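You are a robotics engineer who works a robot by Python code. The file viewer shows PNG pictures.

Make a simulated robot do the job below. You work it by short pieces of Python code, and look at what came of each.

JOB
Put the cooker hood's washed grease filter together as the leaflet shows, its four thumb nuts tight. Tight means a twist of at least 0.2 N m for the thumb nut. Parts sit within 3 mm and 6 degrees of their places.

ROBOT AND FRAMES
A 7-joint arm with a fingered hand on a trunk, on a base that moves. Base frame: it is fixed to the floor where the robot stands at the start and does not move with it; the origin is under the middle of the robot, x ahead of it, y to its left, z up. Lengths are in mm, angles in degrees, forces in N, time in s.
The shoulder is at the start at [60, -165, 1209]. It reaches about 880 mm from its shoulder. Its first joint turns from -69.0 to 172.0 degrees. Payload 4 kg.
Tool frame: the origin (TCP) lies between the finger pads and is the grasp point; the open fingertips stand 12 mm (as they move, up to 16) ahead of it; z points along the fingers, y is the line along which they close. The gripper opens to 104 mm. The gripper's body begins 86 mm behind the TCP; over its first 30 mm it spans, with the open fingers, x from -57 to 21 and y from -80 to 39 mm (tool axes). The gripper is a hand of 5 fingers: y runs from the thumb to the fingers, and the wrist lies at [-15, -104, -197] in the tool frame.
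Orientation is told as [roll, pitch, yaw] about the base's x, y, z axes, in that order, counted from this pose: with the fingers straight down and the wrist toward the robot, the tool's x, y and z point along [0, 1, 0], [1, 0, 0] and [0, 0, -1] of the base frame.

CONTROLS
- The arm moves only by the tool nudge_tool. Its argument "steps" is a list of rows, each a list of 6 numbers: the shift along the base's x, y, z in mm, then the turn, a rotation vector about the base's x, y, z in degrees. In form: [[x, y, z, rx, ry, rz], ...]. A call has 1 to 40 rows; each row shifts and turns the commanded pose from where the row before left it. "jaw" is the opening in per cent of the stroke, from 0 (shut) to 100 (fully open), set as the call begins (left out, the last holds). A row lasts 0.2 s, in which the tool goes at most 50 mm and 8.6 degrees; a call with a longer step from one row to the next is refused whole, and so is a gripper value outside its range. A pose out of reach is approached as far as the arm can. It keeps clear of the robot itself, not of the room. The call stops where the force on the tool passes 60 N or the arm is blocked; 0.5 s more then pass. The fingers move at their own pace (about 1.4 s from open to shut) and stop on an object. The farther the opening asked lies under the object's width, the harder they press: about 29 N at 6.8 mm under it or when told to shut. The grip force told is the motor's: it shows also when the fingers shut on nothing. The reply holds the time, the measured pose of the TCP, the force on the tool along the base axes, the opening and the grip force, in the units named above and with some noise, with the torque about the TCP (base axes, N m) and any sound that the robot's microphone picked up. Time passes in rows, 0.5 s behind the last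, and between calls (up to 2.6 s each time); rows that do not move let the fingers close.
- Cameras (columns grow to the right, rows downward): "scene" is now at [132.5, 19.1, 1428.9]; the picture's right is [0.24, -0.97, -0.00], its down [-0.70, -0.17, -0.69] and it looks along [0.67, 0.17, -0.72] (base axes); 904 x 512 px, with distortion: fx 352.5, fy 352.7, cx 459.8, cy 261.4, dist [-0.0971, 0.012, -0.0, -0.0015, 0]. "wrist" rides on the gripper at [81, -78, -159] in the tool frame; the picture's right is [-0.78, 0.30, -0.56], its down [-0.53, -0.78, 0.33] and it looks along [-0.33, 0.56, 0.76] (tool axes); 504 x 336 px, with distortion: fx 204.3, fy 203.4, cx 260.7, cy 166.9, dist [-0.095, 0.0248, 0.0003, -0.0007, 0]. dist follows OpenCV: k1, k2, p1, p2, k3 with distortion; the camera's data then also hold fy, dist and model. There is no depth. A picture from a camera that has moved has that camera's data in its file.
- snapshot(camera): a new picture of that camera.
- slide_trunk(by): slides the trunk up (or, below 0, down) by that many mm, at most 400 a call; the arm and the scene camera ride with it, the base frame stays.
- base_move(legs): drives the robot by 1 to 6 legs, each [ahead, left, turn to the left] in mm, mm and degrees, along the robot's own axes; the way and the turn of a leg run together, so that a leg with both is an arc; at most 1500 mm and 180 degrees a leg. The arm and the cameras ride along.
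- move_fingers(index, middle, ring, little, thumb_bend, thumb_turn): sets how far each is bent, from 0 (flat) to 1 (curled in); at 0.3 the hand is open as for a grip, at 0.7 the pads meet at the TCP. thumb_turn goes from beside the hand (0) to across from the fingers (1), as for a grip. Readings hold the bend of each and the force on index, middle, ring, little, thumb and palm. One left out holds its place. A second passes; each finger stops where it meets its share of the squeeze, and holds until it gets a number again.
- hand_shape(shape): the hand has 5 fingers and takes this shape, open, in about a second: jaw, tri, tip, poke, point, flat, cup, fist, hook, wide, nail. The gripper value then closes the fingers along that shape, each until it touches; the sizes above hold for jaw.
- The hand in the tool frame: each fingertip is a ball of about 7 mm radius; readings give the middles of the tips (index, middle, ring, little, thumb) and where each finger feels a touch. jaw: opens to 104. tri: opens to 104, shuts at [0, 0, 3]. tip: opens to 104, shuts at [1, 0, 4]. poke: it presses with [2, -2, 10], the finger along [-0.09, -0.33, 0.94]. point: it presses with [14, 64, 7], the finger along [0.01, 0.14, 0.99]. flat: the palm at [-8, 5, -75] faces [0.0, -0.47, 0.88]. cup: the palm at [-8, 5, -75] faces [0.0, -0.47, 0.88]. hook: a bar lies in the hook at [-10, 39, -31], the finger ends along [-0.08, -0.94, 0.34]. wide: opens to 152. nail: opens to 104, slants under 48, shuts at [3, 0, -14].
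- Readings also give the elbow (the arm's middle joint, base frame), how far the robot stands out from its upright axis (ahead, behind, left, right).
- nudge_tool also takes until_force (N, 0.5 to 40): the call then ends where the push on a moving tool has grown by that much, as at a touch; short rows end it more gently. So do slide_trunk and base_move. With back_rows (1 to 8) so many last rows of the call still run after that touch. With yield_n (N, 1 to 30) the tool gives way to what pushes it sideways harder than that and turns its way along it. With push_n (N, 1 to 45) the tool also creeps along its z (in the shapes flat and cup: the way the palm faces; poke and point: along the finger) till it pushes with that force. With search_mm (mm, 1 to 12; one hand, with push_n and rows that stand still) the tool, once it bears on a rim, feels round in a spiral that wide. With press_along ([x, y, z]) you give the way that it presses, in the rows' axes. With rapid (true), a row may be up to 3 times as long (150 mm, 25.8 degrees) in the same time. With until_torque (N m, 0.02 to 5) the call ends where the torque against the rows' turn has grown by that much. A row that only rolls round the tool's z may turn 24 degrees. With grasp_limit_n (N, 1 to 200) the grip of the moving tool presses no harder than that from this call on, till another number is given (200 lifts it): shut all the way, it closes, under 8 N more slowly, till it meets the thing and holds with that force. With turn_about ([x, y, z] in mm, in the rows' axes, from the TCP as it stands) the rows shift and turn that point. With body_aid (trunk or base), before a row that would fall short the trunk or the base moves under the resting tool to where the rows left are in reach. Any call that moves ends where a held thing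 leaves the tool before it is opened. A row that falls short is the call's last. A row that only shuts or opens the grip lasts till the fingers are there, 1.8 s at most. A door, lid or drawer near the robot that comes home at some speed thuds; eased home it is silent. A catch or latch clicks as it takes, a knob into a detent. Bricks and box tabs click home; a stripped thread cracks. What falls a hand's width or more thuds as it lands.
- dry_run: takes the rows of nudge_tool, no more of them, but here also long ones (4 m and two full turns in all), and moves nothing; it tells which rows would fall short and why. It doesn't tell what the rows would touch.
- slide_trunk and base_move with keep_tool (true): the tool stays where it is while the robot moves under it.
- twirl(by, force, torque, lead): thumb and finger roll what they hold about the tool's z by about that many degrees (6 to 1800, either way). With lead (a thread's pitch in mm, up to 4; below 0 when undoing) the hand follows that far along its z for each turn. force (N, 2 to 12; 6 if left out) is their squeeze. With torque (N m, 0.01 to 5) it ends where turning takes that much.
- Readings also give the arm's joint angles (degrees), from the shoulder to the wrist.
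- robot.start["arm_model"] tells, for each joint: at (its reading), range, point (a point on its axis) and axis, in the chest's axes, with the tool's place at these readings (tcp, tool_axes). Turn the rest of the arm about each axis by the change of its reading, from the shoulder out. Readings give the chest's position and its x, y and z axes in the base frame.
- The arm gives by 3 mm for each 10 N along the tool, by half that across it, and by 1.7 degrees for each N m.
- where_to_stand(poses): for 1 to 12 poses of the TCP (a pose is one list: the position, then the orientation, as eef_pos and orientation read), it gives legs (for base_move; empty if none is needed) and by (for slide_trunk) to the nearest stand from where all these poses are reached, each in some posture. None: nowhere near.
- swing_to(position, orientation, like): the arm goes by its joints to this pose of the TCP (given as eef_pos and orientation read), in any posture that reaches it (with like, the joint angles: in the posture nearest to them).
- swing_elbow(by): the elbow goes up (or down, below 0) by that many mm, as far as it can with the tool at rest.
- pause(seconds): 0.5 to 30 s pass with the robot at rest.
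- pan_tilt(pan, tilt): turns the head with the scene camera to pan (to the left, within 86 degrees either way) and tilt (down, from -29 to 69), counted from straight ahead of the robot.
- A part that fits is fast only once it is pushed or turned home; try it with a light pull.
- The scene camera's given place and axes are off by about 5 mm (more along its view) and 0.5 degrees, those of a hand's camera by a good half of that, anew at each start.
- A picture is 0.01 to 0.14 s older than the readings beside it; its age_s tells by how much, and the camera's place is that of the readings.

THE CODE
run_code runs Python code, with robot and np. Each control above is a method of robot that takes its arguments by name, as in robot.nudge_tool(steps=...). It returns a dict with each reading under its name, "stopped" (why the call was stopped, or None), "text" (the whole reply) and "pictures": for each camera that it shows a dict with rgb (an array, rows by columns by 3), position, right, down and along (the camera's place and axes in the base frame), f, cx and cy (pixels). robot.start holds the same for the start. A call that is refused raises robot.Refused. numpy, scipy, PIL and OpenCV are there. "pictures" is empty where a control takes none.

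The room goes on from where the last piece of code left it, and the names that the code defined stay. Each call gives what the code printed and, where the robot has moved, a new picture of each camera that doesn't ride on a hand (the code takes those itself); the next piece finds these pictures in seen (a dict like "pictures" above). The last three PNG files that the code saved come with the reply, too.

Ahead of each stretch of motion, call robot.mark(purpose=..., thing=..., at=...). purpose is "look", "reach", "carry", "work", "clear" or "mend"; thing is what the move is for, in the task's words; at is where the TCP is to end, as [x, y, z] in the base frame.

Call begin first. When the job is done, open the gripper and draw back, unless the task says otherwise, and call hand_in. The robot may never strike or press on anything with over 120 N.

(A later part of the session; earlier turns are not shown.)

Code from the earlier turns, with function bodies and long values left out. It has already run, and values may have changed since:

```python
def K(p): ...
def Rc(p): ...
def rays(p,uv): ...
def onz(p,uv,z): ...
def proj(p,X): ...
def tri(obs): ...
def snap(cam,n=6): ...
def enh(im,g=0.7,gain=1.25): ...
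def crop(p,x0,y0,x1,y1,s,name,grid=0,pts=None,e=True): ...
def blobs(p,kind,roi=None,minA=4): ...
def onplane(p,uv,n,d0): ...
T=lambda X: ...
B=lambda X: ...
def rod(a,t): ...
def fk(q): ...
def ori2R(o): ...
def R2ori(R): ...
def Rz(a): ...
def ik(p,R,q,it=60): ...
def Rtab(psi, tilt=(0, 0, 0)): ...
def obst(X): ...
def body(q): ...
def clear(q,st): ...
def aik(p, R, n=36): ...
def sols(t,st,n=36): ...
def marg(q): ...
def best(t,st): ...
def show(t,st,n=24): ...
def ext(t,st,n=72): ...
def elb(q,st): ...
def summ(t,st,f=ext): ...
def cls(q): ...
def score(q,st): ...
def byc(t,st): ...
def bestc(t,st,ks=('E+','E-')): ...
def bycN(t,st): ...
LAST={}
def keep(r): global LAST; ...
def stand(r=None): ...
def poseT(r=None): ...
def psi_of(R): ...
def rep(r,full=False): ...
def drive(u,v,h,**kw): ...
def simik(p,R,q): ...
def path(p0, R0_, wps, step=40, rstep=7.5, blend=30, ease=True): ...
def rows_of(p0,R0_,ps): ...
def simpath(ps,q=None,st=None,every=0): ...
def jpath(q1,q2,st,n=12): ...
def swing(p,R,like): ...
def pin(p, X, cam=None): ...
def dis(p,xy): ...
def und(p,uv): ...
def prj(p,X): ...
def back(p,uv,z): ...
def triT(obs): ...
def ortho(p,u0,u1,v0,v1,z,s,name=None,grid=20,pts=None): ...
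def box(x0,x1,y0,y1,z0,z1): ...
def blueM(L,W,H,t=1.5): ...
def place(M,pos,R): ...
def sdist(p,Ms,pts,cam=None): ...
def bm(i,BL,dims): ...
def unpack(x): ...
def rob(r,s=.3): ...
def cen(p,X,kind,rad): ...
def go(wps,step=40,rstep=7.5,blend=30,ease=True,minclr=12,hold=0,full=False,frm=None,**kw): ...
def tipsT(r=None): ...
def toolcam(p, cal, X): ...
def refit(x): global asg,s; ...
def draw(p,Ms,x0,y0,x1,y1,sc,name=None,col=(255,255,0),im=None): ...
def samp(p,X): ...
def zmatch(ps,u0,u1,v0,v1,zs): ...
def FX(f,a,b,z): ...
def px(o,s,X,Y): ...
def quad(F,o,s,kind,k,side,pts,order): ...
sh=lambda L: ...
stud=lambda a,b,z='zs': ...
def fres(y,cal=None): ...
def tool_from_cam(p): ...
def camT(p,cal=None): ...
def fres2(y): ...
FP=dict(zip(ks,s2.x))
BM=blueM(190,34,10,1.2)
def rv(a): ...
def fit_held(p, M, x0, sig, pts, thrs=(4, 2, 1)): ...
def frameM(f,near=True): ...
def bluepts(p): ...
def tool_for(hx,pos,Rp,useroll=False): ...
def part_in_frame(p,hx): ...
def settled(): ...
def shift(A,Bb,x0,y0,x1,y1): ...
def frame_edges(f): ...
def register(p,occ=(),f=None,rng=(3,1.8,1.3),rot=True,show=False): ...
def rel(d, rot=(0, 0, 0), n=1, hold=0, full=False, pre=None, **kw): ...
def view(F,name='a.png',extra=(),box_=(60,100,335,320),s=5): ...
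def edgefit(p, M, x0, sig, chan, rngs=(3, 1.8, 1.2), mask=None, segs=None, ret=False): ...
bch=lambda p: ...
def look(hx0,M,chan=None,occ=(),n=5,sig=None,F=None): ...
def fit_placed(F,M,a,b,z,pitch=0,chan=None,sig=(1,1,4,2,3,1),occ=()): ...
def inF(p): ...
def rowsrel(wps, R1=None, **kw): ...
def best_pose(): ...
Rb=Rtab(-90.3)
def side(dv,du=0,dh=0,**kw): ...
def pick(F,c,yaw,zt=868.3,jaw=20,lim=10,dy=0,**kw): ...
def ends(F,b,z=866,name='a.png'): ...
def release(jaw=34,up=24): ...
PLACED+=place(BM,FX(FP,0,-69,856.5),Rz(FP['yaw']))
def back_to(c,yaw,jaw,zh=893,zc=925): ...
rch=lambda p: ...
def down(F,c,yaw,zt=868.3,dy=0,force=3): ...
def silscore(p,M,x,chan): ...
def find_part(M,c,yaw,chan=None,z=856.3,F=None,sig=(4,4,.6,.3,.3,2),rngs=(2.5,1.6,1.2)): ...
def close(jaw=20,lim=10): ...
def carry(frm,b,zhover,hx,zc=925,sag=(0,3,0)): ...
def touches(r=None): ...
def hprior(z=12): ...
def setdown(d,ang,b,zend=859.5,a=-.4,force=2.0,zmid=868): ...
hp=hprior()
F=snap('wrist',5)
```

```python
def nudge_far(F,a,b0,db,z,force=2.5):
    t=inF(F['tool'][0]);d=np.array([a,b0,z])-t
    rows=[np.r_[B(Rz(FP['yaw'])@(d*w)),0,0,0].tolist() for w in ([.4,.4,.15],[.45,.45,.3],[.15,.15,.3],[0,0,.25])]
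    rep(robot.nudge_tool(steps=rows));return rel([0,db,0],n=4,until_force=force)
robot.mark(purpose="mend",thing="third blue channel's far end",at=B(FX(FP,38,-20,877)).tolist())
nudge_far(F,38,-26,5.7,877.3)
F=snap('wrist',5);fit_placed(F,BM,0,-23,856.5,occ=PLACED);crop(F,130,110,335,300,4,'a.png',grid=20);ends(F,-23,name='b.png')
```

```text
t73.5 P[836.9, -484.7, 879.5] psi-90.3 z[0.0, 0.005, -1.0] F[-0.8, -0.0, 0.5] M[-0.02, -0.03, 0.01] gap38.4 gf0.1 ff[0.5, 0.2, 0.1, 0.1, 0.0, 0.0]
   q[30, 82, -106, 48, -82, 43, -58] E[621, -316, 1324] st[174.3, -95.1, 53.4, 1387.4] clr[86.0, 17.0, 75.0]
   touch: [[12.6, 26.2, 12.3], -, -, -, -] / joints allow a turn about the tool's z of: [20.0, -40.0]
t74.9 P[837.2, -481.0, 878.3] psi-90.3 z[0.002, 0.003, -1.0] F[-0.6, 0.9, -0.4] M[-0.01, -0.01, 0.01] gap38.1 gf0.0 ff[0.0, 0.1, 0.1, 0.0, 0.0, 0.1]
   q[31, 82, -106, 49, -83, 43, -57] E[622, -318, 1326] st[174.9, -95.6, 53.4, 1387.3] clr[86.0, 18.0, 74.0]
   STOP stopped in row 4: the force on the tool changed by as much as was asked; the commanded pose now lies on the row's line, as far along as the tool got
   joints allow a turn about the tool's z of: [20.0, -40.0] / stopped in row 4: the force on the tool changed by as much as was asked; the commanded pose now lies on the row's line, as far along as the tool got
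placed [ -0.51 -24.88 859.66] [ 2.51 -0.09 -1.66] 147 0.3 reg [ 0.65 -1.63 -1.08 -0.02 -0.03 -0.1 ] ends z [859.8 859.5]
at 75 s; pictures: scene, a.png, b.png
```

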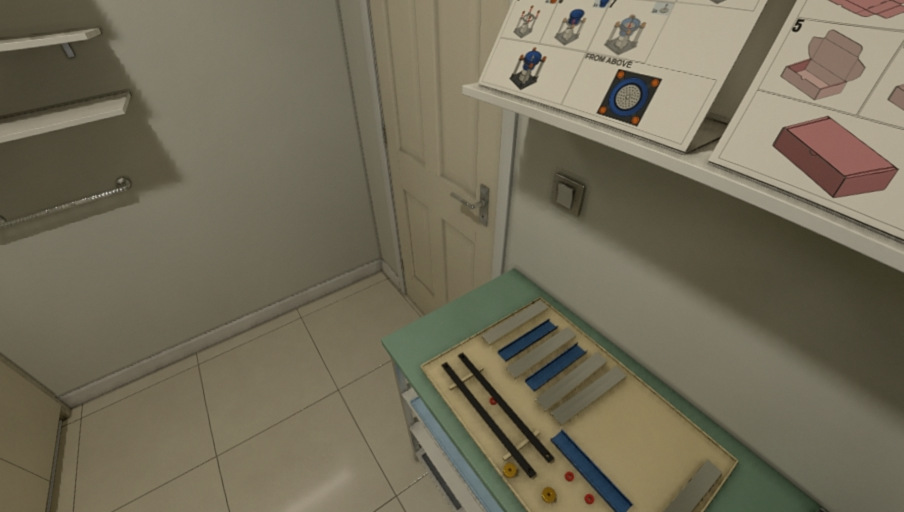

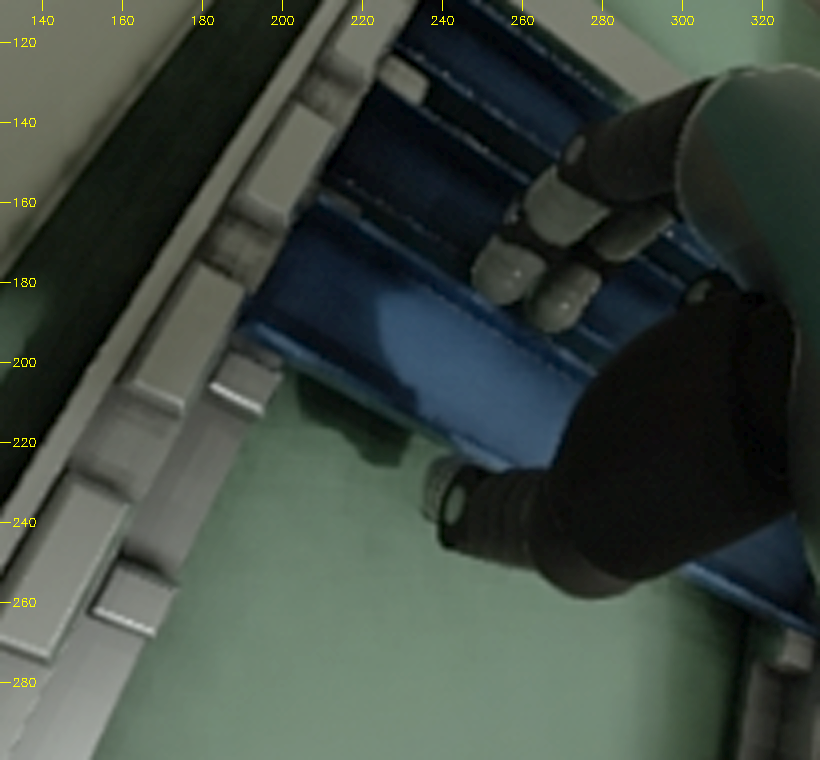

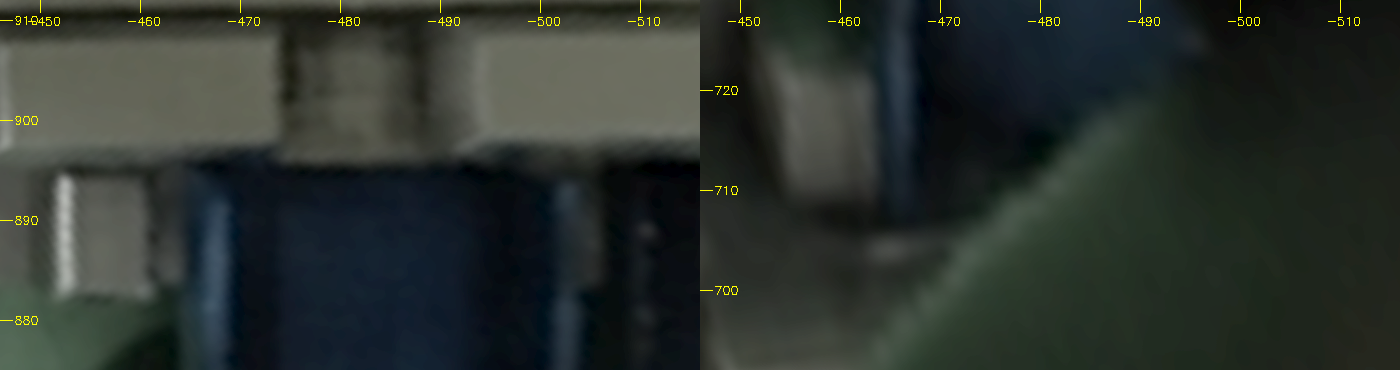

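```python
print(inF(F['tool'][0]).round(1))
r=rel([0,3.2,0],n=4,until_force=4,full=True)
F=snap('wrist',5);fit_placed(F,BM,0,-23,856.5,occ=PLACED);print(inF(F['tool'][0]).round(1));ends(F,-23,name='b.png')
```

```text
[ 37.9 -23.7 876.6]
t76.2 P[837.4, -479.5, 878.6] psi-90.3 z[0.002, 0.003, -1.0] F[-0.4, 0.3, -0.9] M[-0.0, -0.02, -0.06] gap38.0 gf0.0 ff[0.0, 0.0, 0.1, 0.0, 0.0, 0.0]
   q[31, 82, -106, 49, -84, 44, -56] E[624, -315, 1327] st[174.7, -95.5, 53.4, 1387.3] clr[87.0, 17.0, 74.0]
   joints allow a turn about the tool's z of: [20.0, -40.0]
   tips[[9.0, 25.4, 3.9], [-8.7, 27.0, 3.9], [-25.3, -7.6, -55.5], [-37.0, -7.5, -62.1], [0.2, -26.8, 3.5]] bend[0.56, 0.55, 0.95, 0.96, 0.56, 1.0]
placed [ -0.39 -25.01 858.58] [ 3.09 -0.64 -1.24] 155 0.31 reg [-0.7  -0.87 -1.67  0.01 -0.01 -0.1 ] ends z [859.6 857.5]
[ 38.6 -21.1 876.3]
at 76 s; pictures: scene, b.png
```

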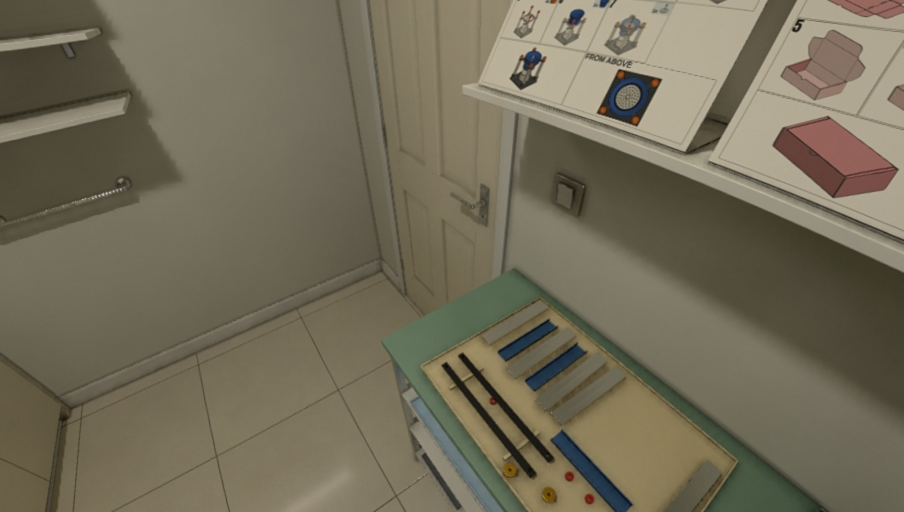

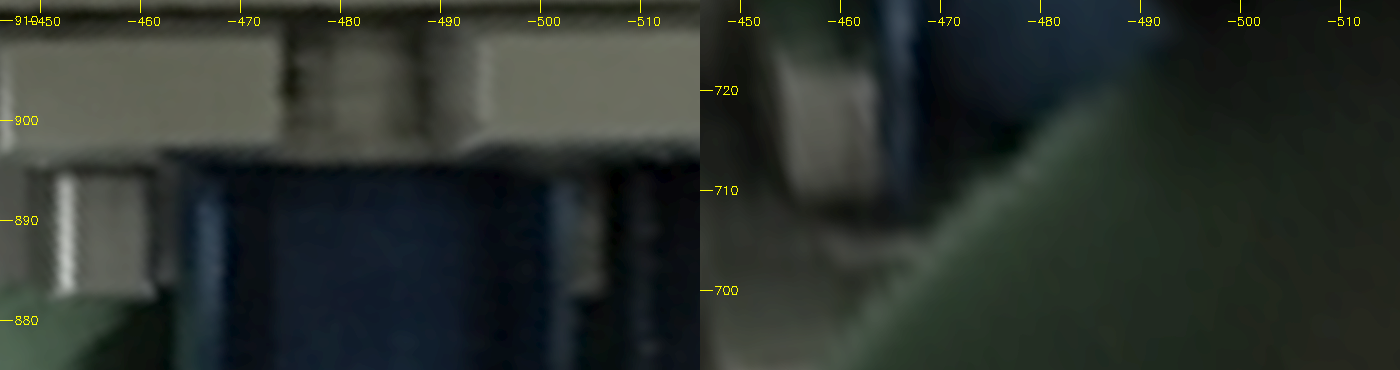

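```python
r=rel([0,2.6,0],n=3,until_force=4)
F=snap('wrist',5);fit_placed(F,BM,0,-23,856.5,occ=PLACED);print(inF(F['tool'][0]).round(1));ends(F,-23,name='b.png')
```

```text
t77.1 P[837.6, -475.3, 877.5] psi-90.3 z[0.002, 0.002, -1.0] F[0.4, 0.4, -0.4] M[0.01, -0.0, -0.02] gap38.0 gf0.1 ff[0.1, 0.0, 0.0, 0.0, 0.0, 0.0]
   q[31, 82, -106, 50, -84, 44, -56] E[622, -315, 1325] st[174.7, -95.4, 53.4, 1387.3] clr[87.0, 18.0, 73.0]
   joints allow a turn about the tool's z of: [20.0, -40.0]
placed [  0.65 -24.36 854.63] [ 1.59  2.32 -0.4 ] 107 0.53 reg [ 0.18 -1.11 -2.21 -0.   -0.05 -0.1 ] ends z [850.8 858.5]
[ 38.1 -18.1 876.7]
at 77 s; pictures: scene, b.png
```

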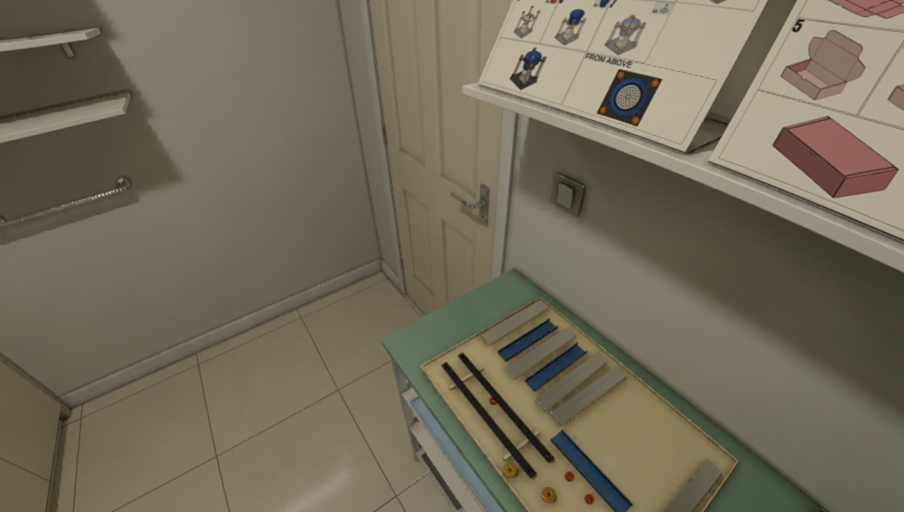

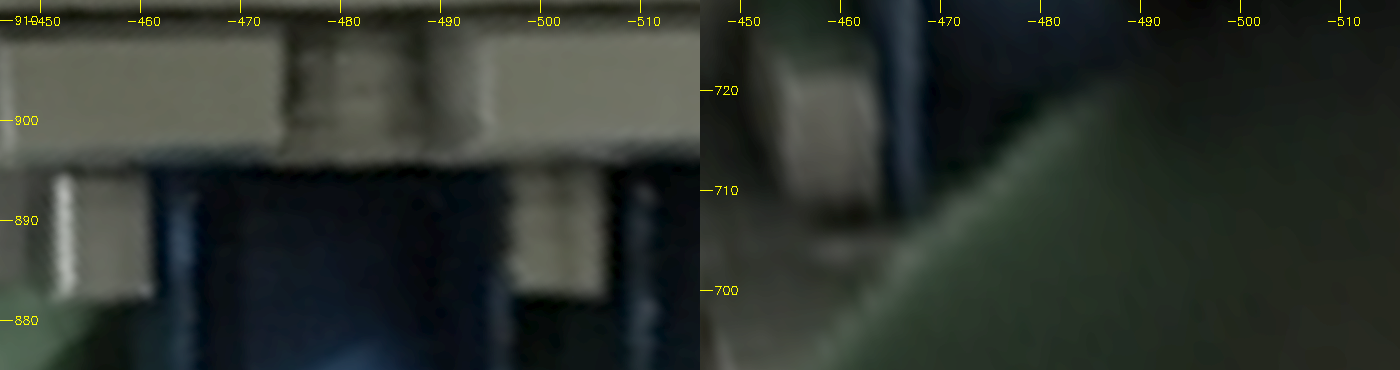

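```python
PLACED+=place(BM,FX(FP,0,-23,856.5),Rz(FP['yaw']))
BM=blueM(188.3,34,10,1.5)
p,R=best_pose();Rg=Rtab(-1)
w=[(p+[-6,3,16],R),([805,-440,922],Rb),([770,-200,930],Rtab(-80)),([620,45,915],Rg),([614.5,60.9,893],Rg)]
ps=path(p,R,w,40,7.5,18);q,c_,ok=simpath(ps,every=4);print(q.round(),c_,ok)
ps2=path(*ps[-1],[([614.5,60.9,868],Rg),([614.5,60.9,900],Rg),([760,-150,930],Rtab(-85)),([799,-400,920],Rb),([799,-436,870],Rb)],40,7.5,18);print(simpath(ps2,q,every=5))
```

```text
0 [831.0, -470.0, 892.0] [34, 85, -106, 56, -89, 45, -52] [625.0, -330.0, 1345.0] [90.0, 26.0, 62.0] True
   4 [790.0, -338.0, 925.0] [43, 92, -98, 86, -113, 64, -30] [616.0, -348.0, 1381.0] [82.0, 73.0, 50.0] True
   8 [765.0, -192.0, 929.0] [49, 83, -93, 97, -121, 81, -22] [638.0, -309.0, 1346.0] [109.0, 111.0, 52.0] True
   12 [710.0, -103.0, 924.0] [49, 77, -95, 111, -139, 85, -26] [647.0, -283.0, 1322.0] [114.0, 211.0, 65.0] True
   16 [656.0, -14.0, 919.0] [50, 68, -99, 118, -154, 88, -37] [654.0, -241.0, 1291.0] [122.0, 256.0, 89.0] True
   20 [614.0, 61.0, 893.0] [50, 57, -102, 114, -162, 86, -46] [653.0, -187.0, 1255.0] [117.0, 257.0, 123.0] True
[  50.   57. -102.  114. -162.   86.  -46.] [82. 26. 49.  2.] True
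   0 [614.0, 61.0, 879.0] [49, 56, -102, 112, -163, 84, -45] [651.0, -183.0, 1249.0] [114.0, 259.0, 130.0] True
   5 [666.0, -13.0, 911.0] [49, 65, -95, 113, -148, 90, -32] [654.0, -229.0, 1280.0] [121.0, 250.0, 99.0] True
   10 [730.0, -106.0, 924.0] [48, 74, -89, 102, -127, 89, -20] [649.0, -271.0, 1312.0] [122.0, 163.0, 72.0] True
   15 [776.0, -253.0, 926.0] [42, 87, -89, 91, -114, 76, -23] [629.0, -327.0, 1358.0] [97.0, 85.0, 51.0] True
   20 [799.0, -428.0, 881.0] [32, 87, -101, 68, -101, 49, -38] [623.0, -336.0, 1355.0] [71.0, 58.0, 58.0] True
(array([  30.1999847 ,   85.42580101, -101.78771488,   65.45403121,  -99.16809478,   46.79301533,  -38.78263785]), array([68., 58., 49.,  1.]), True)
at 77 s; pictures: none, as the robot has not moved
```

```python
print(robot.dry_run(steps=rows_of(p,R,ps)+[[0,0,-25,0,0,0]])['text'][:200])
robot.mark(purpose="reach",thing="fourth blue channel",at=B([614.5,61,868]).tolist())
go(w,step=40,blend=18,frm=(p,R),jaw=41)
F,c,yaw=find_part(BM,[614.5,60.9],89);draw(F,F['Mh'],80,100,380,336,4,'a.png');
```

```text
every row is in reach
fingertips at the last pose, as now bent (base frame): [[629.0, 136.0, 865.0], [631.0, 119.0, 865.0], [599.0, 99.0, 924.0], [599.0, 87.0, 931.0], [577.0, 123.0, 866.0]]
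t82.2 P[615.5, 60.8, 893.1] psi-1.1 z[-0.005, 0.0, -1.0] F[-0.6, 0.2, 0.1] M[-0.02, -0.03, 0.02] gap41.5 gf0.1 ff[0.1, 0.0, 0.0, 0.1, 0.0, 0.1]
   q[49, 58, -100, 115, -163, 86, -47] E[647, -190, 1255] st[172.7, -92.3, 53.4, 1385.5] clr[114.0, 260.0, 124.0]
   joints allow a turn about the tool's z of: [310.0, 0.0]
found [614.9  62.9 856.4] 89.22 257 0.13 [(35.8, np.float64(62.9)), (35.8, np.float64(62.9)), (35.8, np.float64(62.9)), (35.8, np.float64(62.9)), (33.1, np.float64(61.5))] tool [616.   62.2 892.3]
at 82 s; pictures: scene, a.png
```

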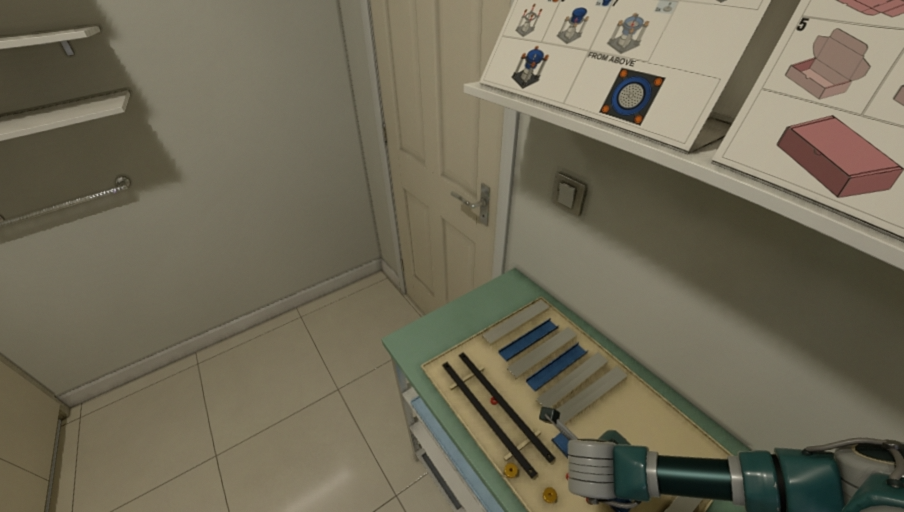

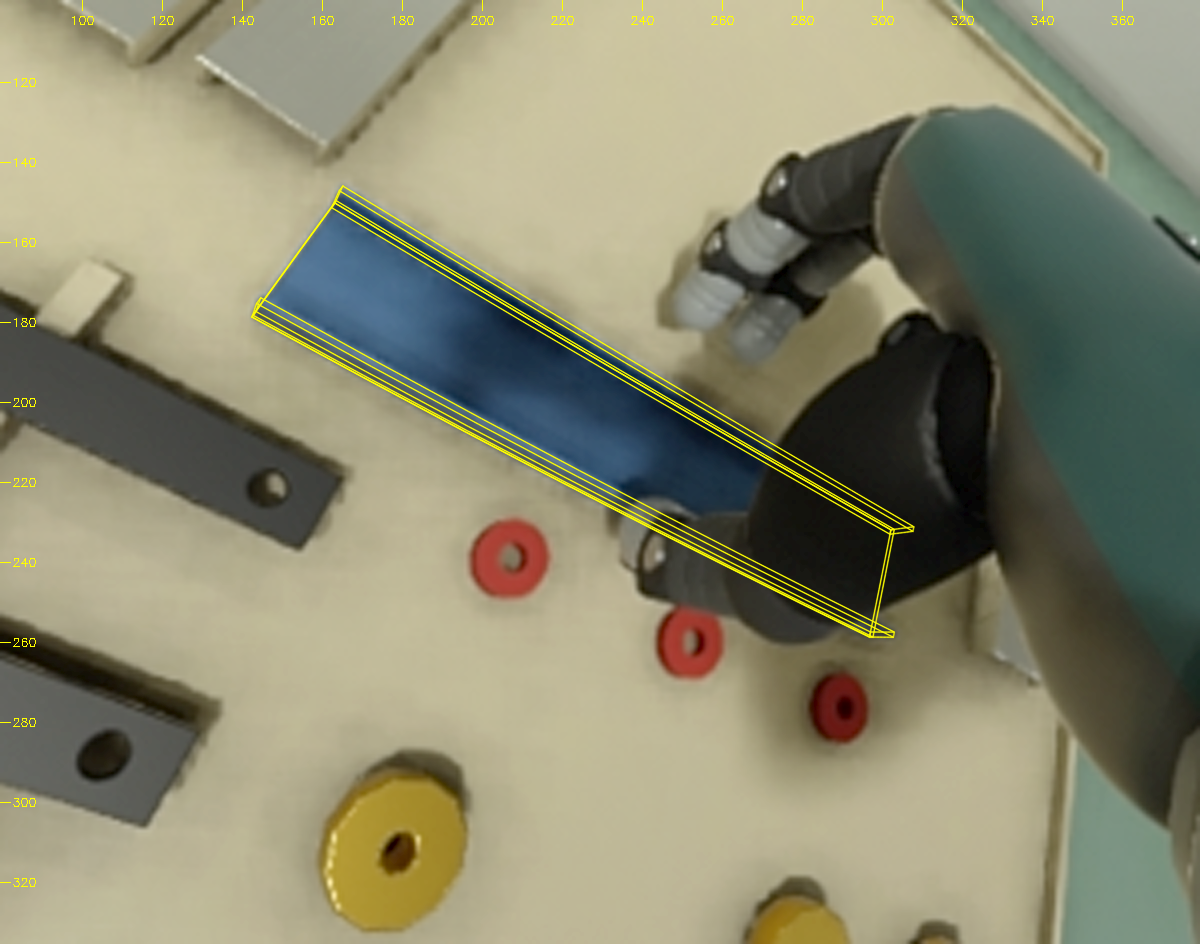

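```python
VS=F
frm=pick(F,c,yaw)
robot.mark(purpose="carry",thing="fourth blue channel",at=B(FX(FP,0,23,872)).tolist())
hp=hprior();p,R=frm;tp,tR=tool_for(np.array(hp),FX(FP,0,23,876),Rz(FP['yaw']));tp=tp+[.5,2,0]
go([(p+[0,0,18],R),(p+[12,-12,45],R),([765,-150,930],Rtab(-85)),([tp[0],tp[1]+120,925],tR),([tp[0],tp[1]+30,917],tR),(tp+[0,0,12],tR),(tp,tR)],step=36,blend=14,frm=frm)
F,hx,d,ang=look(hprior(),BM,occ=PLACED);view(F,box_=(110,90,335,300),s=4)
```

```text
t83.4 P[612.0, 61.5, 868.7] psi-0.7 z[0.005, -0.004, -1.0] F[-0.9, -0.4, -0.2] M[-0.02, 0.01, 0.0] gap41.5 gf0.1 ff[0.0, 0.0, 0.0, 0.0, 0.0, 0.1]
   q[49, 55, -104, 110, -164, 83, -44] E[643, -175, 1246] st[172.4, -91.3, 53.4, 1389.0] clr[117.0, 262.0, 130.0]
   joints allow a turn about the tool's z of: [310.0, 0.0]
t84.9 P[612.0, 61.5, 868.4] psi-0.7 z[0.005, -0.004, -1.0] F[-0.4, -0.1, -0.6] M[0.01, -0.01, 0.02] gap29.0 gf9.9 ff[4.4, 5.1, 0.0, 0.0, 9.5, 0.0]
   q[49, 55, -104, 110, -164, 83, -44] E[643, -175, 1246] st[172.5, -91.2, 53.4, 1388.9] clr[117.0, 262.0, 131.0]
   mean force: [-0.19, 0.17, 0.18] / touch: [[9.0, 16.7, 4.1], [-9.2, 16.1, 4.4], -, -, [-0.2, -17.3, 2.7]] / joints allow a turn about the tool's z of: [310.0, 0.0]
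t90.5 P[798.4, -438.1, 888.0] psi-89.4 z[-0.002, -0.007, -1.0] F[-0.2, -0.1, -0.3] M[0.0, 0.02, 0.04] gap28.6 gf10.4 ff[4.2, 5.0, 0.1, 0.0, 9.2, 0.0]
   q[29, 89, -99, 69, -102, 48, -38] E[616, -333, 1366] st[173.5, -94.5, 53.4, 1387.6] clr[73.0, 59.0, 56.0]
   touch: [[9.1, 16.1, 3.6], [-8.7, 15.5, 3.7], -, -, [-0.9, -18.0, 3.2]] / joints allow a turn about the tool's z of: [60.0, -50.0]
held [-0.11 -1.56 11.98 -0.01  0.13  0.07] 176 0.34 reg [-0.04  0.07 -1.76  0.05  0.03 -0.01] 486 0.2 
  part a,b,z [ -1.32  23.04 874.76] ang [-0.33 -0.12 -0.41]
at 91 s; pictures: scene, a.png
```

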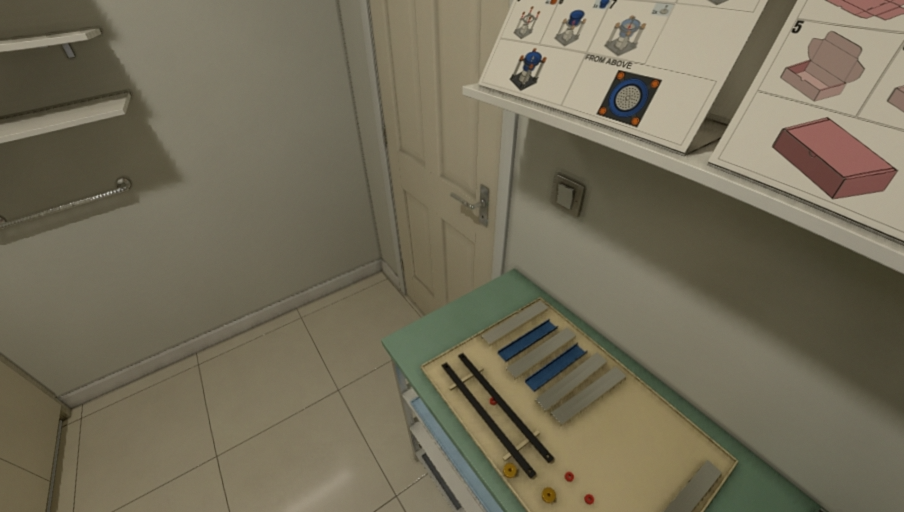

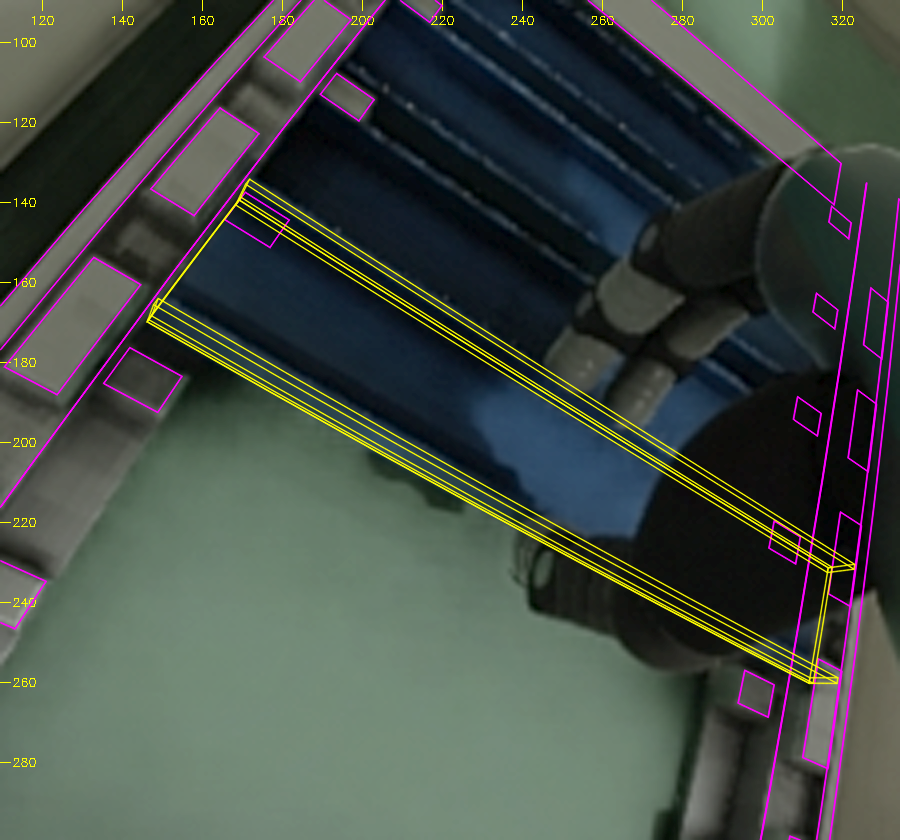

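```python
rel([-.2-d[0],23-d[1],868-d[2]],[0,0,-ang[2]*.7],n=1,pre=-2)
F,hx,d,ang=look(hprior(),BM,occ=PLACED);ends(F,23);print(FX(FP,95,23,0),FX(FP,-95,23,0),camT(F)[0])
```

```text
t91.3 P[798.6, -437.2, 882.9] psi-89.4 z[-0.002, -0.007, -1.0] F[0.3, -0.1, -0.3] M[0.03, 0.03, -0.04] gap28.6 gf9.8 ff[4.2, 5.0, 0.0, 0.1, 9.1, 0.1]
   q[29, 88, -99, 68, -101, 48, -39] E[616, -335, 1357] st[173.5, -94.5, 53.4, 1387.6] clr[71.0, 59.0, 58.0]
   touch: [[8.7, 15.4, 3.9], [-8.8, 16.3, 4.0], -, -, [-0.9, -17.5, 2.4]] / joints allow a turn about the tool's z of: [50.0, -50.0]
held [-0.21 -1.59 12.09 -0.05  0.26 -0.2 ] 158 0.33 reg [ 0.67 -0.14 -1.79  0.03  0.03 -0.07] 486 0.19 
  part a,b,z [ -0.93  22.93 868.13] ang [-0.36 -0.21 -0.15]
[ 894.50602642 -434.36765108    0.        ] [ 704.52582994 -437.11081453    0.        ] [ 876.20659104 -358.63754703 1037.09048821]
at 91 s; pictures: scene, a.png
```

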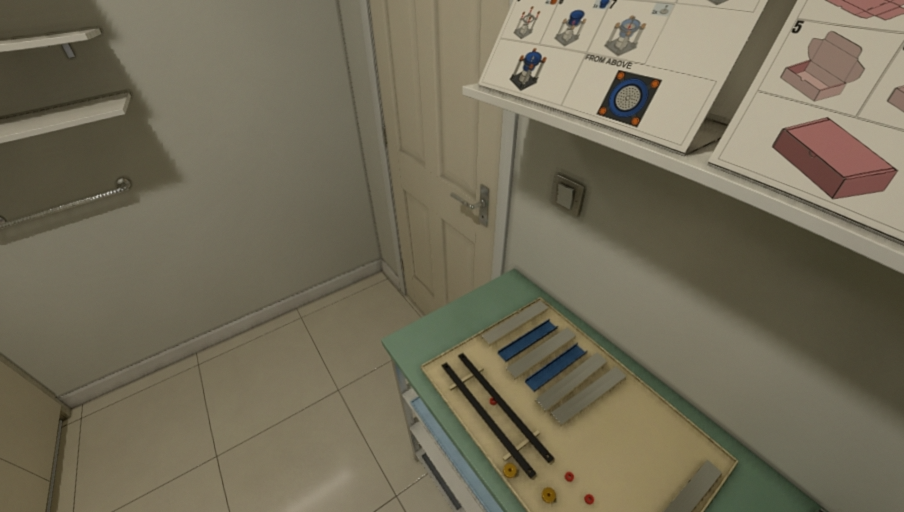

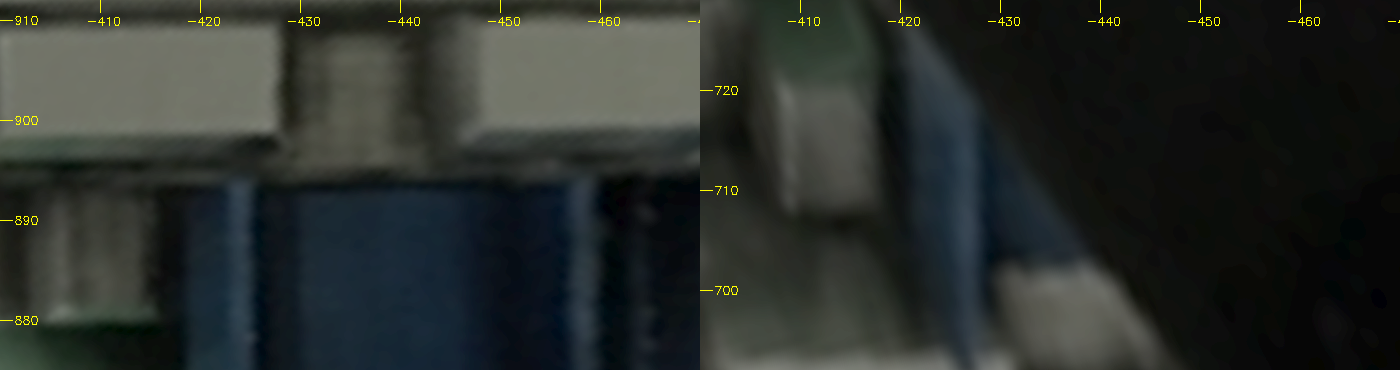

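```python
r=rel([.1,.7,-8],n=5,pre=0,until_force=2.0)
F,hx,d,ang=look(hprior(),BM,occ=PLACED,sig=np.array([2,1,.6,.5,1.5,2]));ends(F,23)
```

```text
t93.2 P[799.3, -434.6, 876.0] psi-89.4 z[-0.003, -0.007, -1.0] F[-0.2, -0.1, 1.5] M[-0.05, 0.04, 0.0] gap28.2 gf10.1 ff[4.3, 5.6, 0.0, 0.0, 9.5, 0.0]
   q[28, 87, -99, 67, -101, 48, -39] E[617, -329, 1350] st[173.3, -94.4, 53.4, 1387.6] clr[69.0, 58.0, 61.0]
   STOP stopped in row 6: the force on the tool changed by as much as was asked; the commanded pose now lies on the row's line, as far along as the tool got
   touch: [[8.7, 16.0, 4.0], [-9.7, 16.5, 4.1], -, -, [-0.8, -18.1, 3.7]] / joints allow a turn about the tool's z of: [50.0, -50.0] / stopped in row 6: the force on the tool changed by as much as was asked; the commanded pose now lies on the row's line, as far along as the tool got
held [ 1.82 -1.58 12.32  0.06 -0.92 -1.02] 124 0.3 reg [-0.73  0.3  -1.14  0.02  0.01 -0.06] 464 0.2 
  part a,b,z [  1.43  24.46 861.6 ] ang [-0.27  1.08  0.67]
at 93 s; pictures: scene, a.png
```

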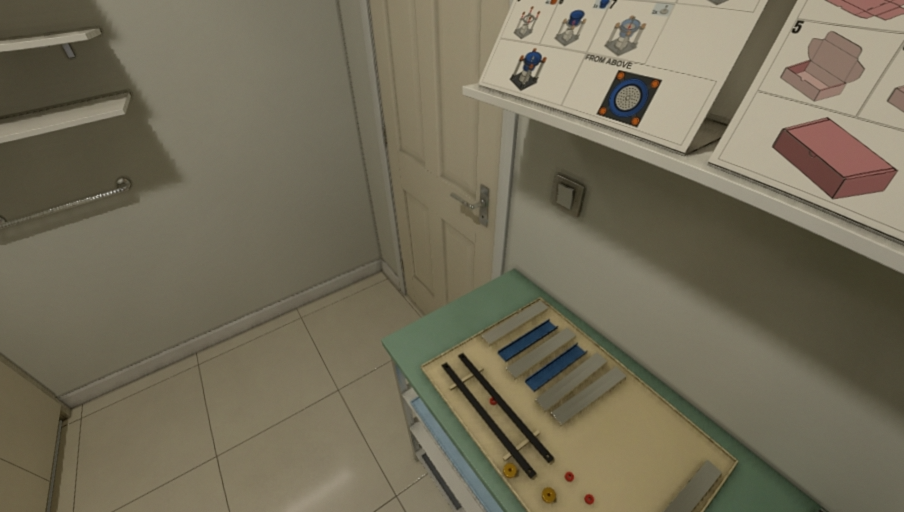

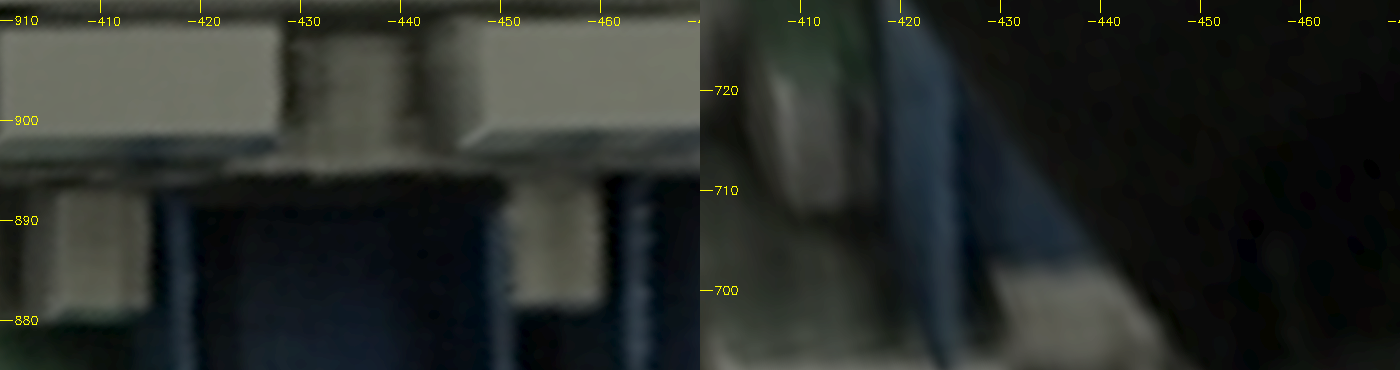

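```python
r=rel([1.4,-.2,.3],hold=1)
F,hx,d,ang=look(hprior(),BM,occ=PLACED,sig=np.array([2,1,.6,.5,2.5,2]));ends(F,23)
```

```text
t93.7 P[801.5, -435.5, 874.9] psi-89.5 z[-0.005, -0.007, -1.0] F[-0.1, -0.7, -1.1] M[-0.0, 0.05, 0.0] gap28.1 gf9.8 ff[4.6, 4.9, 0.1, 0.1, 9.4, 0.0]
   q[28, 87, -99, 66, -101, 48, -39] E[616, -329, 1353] st[173.4, -94.4, 53.4, 1387.6] clr[70.0, 57.0, 61.0]
   touch: [[9.5, 16.2, 3.9], [-9.1, 15.9, 4.2], -, -, [-0.8, -18.3, 2.7]] / joints allow a turn about the tool's z of: [50.0, -50.0]
held [ 0.21 -1.59 12.23  0.03  1.74 -0.64] 125 0.28 reg [-1.14 -0.02 -0.97  0.04  0.03 -0.  ] 464 0.2 
  part a,b,z [  1.11  24.08 861.65] ang [-0.29 -1.6   0.27]
at 94 s; pictures: scene, a.png
```

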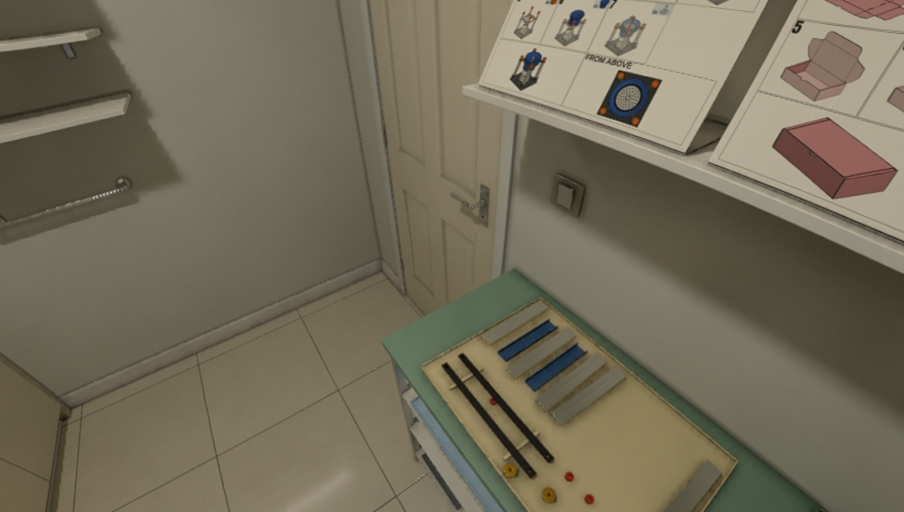

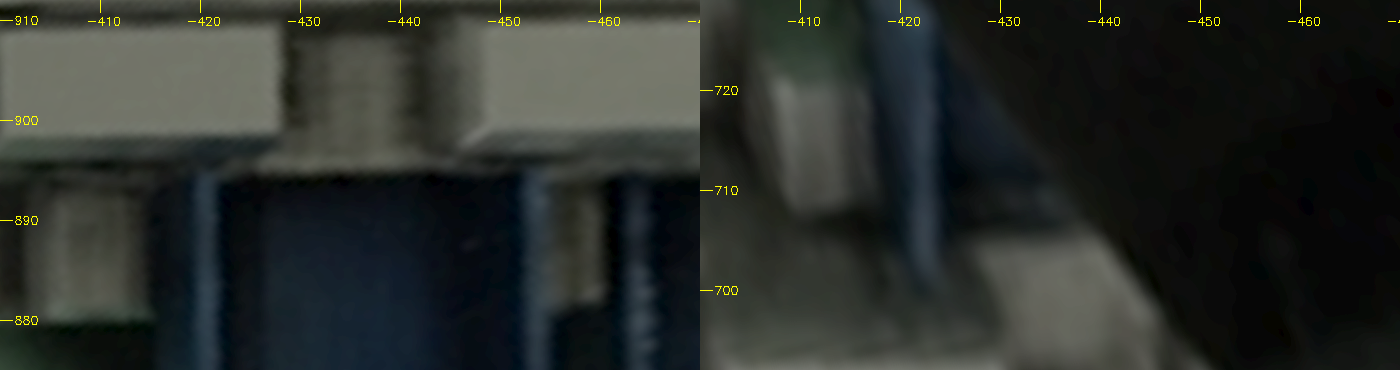

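```python
r=rel([0,-.3,-2.6],n=2,until_force=2.5)
robot.mark(purpose="clear",thing="fourth blue channel",at=B([799,-436,900]).tolist())
release(jaw=36)
F=snap('wrist',5);fit_placed(F,BM,0,23,856.5,occ=PLACED);ends(F,23)
```

```text
t94.5 P[799.7, -435.3, 874.1] psi-89.5 z[-0.003, -0.009, -1.0] F[0.2, 0.7, 0.4] M[-0.01, 0.0, 0.02] gap28.2 gf10.2 ff[4.5, 6.0, 0.0, 0.1, 9.5, 0.0]
   q[28, 86, -99, 66, -101, 47, -39] E[618, -330, 1349] st[173.3, -94.2, 53.4, 1387.7] clr[69.0, 57.0, 62.0]
   touch: [[8.3, 16.1, 3.9], [-8.3, 17.6, 3.6], -, -, [-1.3, -18.0, 3.3]] / joints allow a turn about the tool's z of: [50.0, -50.0]
t96.2 P[801.2, -432.6, 874.6] psi-89.4 z[-0.003, -0.009, -1.0] F[0.5, 5.1, 2.9] M[-0.06, 0.02, -0.01] gap37.0 gf0.1 ff[2.0, 3.1, 0.1, 0.0, 0.0, 0.0]
   q[28, 86, -99, 66, -101, 48, -39] E[617, -328, 1351] st[173.2, -92.7, 53.4, 1388.8] clr[70.0, 56.0, 61.0]
   touch: [[8.4, 31.0, 7.9], [-10.9, 31.0, 8.3], -, -, -] / joints allow a turn about the tool's z of: [50.0, -50.0]
t97.3 P[798.4, -436.6, 898.4] psi-89.5 z[-0.003, -0.009, -1.0] F[0.1, -0.1, -0.3] M[-0.02, -0.03, 0.02] gap37.4 gf0.0 ff[0.0, 0.1, 0.1, 0.1, 0.1, 0.1]
   q[29, 90, -98, 70, -102, 49, -39] E[610, -340, 1370] st[173.3, -93.5, 53.4, 1388.6] clr[78.0, 58.0, 54.0]
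   joints allow a turn about the tool's z of: [60.0, -50.0]
placed [  1.05  24.29 856.76] [-0.96 -1.46  0.53] 203 0.17 reg [-1.07 -0.57 -1.99  0.04 -0.   -0.02] ends z [859.2 854.3]
at 97 s; pictures: scene, a.png
```

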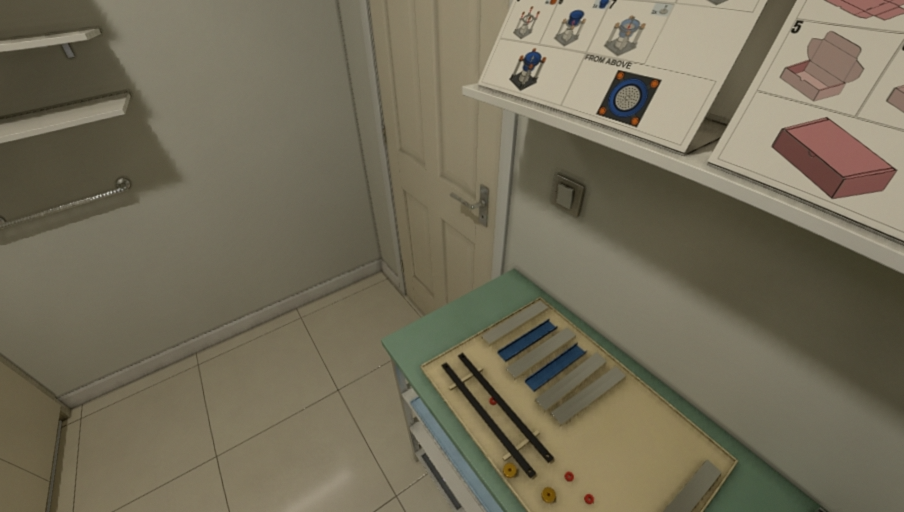

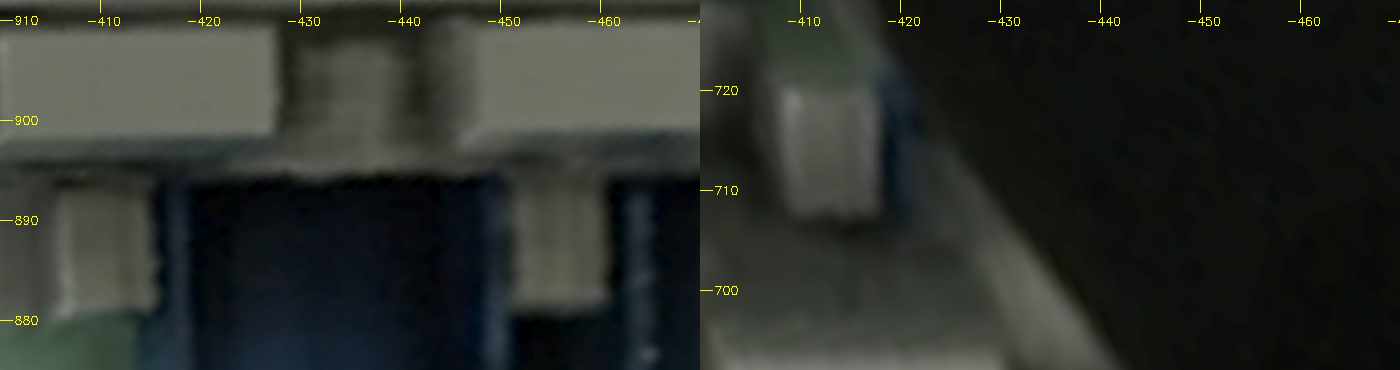

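```python
PLACED+=place(BM,FX(FP,0,23,856.5),Rz(FP['yaw']))
def cyc(pk,b,z=870): 
    t=FX(FP,0,b,z);return [([790,-150,925],Rb),([pk[0],pk[1]-20,912],Rb),([pk[0],pk[1],866],Rb),([pk[0],pk[1]-20,912],Rb),([790,-150,925],Rb),(t+[0,30,50],Rb),(t,Rb),(t+[0,30,50],Rb)]
p,R=best_pose();st=stand();q=np.array(LAST['joint angles'])
ps=path(p,R,[(p+[0,20,22],Rb),([785,-150,925],Rb)]);q1,c_,ok=simpath(ps);print(q1.round(),c_)
for v,z in ((150,1290),(170,1260),(170,1230),(185,1230)):
    st2=(st[0],v,st[2],z);dv=v-st[1];qq=q1
    for zz in np.linspace(st[3],z,6): qq,c_,ok=simpath(ps[-1:],qq,(st[0],st[1],st[2],zz))
    p2=ps[-1][0]+[0,dv,0];out=[]
    for k,w in enumerate((cyc([747,276],69)[1:],cyc([749,380],115),cyc([770,452],92,880),cyc([755,333],46,880))):
        pp=path(p2,Rb,w);qq,c_,ok=simpath(pp,qq,st2);p2=pp[-1][0];out.append((c_.tolist(),ok))
    print(v,z,out,qq.round())
```

```text
[  46.   74.  -82.   84. -114.   89.  -19.] [83. 57. 50. 26.]
150 1290 [([68.0, 58.0, 100.0, 4.0], True), ([82.0, 58.0, 99.0, 1.0], True), ([76.0, 58.0, 99.0, 1.0], True), ([67.0, 57.0, 97.0, 1.0], True)] [  44.  104. -121.   54.  -72.   39.  -81.]
170 1260 [([60.0, 58.0, 122.0, 2.0], True), ([71.0, 58.0, 116.0, 0.0], True), ([63.0, 58.0, 129.0, 1.0], True), ([41.0, 57.0, 127.0, 1.0], True)] [  65.  111. -123.   52.  -87.   50.  -85.]
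170 1230 [([30.0, 58.0, 162.0, 2.0], True), ([45.0, 58.0, 159.0, 0.0], True), ([39.0, 58.0, 163.0, 0.0], True), ([23.0, 57.0, 162.0, 1.0], True)] [  74.  116. -115.   55. -101.   59.  -86.]
185 1230 [([34.0, 58.0, 162.0, 3.0], True), ([53.0, 58.0, 158.0, 0.0], True), ([41.0, 58.0, 161.0, 0.0], True), ([25.0, 57.0, 163.0, 2.0], True)] [  77.  116. -117.   50. -100.   58.  -90.]
at 97 s; pictures: none, as the robot has not moved
```

```python
robot.mark(purpose="reach",thing="fifth blue channel",at=B([747,276,868]).tolist())
go([(p+[0,20,22],Rb),([780,-150,925],Rb)],frm=(p,R),jaw=38,blend=18)
rep(robot.slide_trunk(by=-95,keep_tool=True))
side(243)
Rg=Rtab(-90.6);go([([749,255,912],Rg),([747.2,276,893],Rg)],frm=best_pose(),blend=14)
F,c,yaw=find_part(BM,[747.2,276],-.6);print(LAST['fingertips'])
ortho(F,680,860,190,370,866,5,'a.png',grid=10);
```

```text
t99.7 P[778.8, -146.8, 925.9] psi-89.9 z[0.002, -0.002, -1.0] F[-0.0, -0.4, 0.2] M[-0.01, 0.01, -0.01] gap37.4 gf0.1 ff[0.0, 0.0, 0.0, 0.0, 0.0, 0.1]
   q[44, 75, -80, 86, -114, 90, -18] E[641, -274, 1315] st[172.4, -92.8, 53.4, 1389.4] clr[125.0, 79.0, 73.0]
   joints allow a turn about the tool's z of: [210.0, -80.0]
t101.7 P[778.9, -148.3, 926.9] psi-89.9 z[0.002, -0.002, -1.0] F[-0.4, 0.2, -0.4] M[-0.02, 0.01, 0.0] gap37.4 gf0.0 ff[0.0, 0.0, 0.1, 0.0, 0.0, 0.1]
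   q[54, 84, -80, 97, -111, 100, -20] E[635, -301, 1266] st[172.5, -92.8, 53.4, 1295.2] clr[84.0, 79.0, 120.0]
t104.0 P[778.3, 96.8, 925.2] psi-89.8 z[0.002, -0.002, -1.0] F[-0.1, -0.7, -0.1] M[0.02, 0.01, -0.01] gap37.4 gf0.1 ff[0.0, 0.0, 0.0, 0.0, 0.0, 0.0]
   q[54, 84, -80, 97, -111, 100, -20] E[634, -59, 1263] st[171.8, 149.9, 53.5, 1296.4] clr[211.0, 80.0, 120.0]
t105.6 P[745.3, 275.0, 894.6] psi-90.4 z[0.0, 0.0, -1.0] F[-0.6, 0.3, -0.1] M[0.03, -0.01, 0.0] gap37.4 gf0.0 ff[0.0, 0.0, 0.0, 0.0, 0.1, 0.0]
   q[61, 57, -82, 83, -110, 108, -8] E[661, 81, 1199] st[172.6, 149.6, 53.5, 1296.6] clr[316.0, 111.0, 172.0]
   joints allow a turn about the tool's z of: [180.0, -150.0]
found [750.7 275.9 856.3] -0.67 126 0.23 [(15.0, np.float64(275.8)), (16.1, np.float64(275.9)), (12.9, np.float64(273.4)), (16.1, np.float64(275.9)), (13.2, np.float64(275.7))] tool [747.1 274.8 893.6]
[[8.0, 26.8, 3.8], [-8.6, 26.9, 4.6], [-24.1, -6.7, -55.0], [-36.0, -7.8, -61.0], [-0.8, -27.6, 2.5]]
at 106 s; pictures: scene, a.png
```

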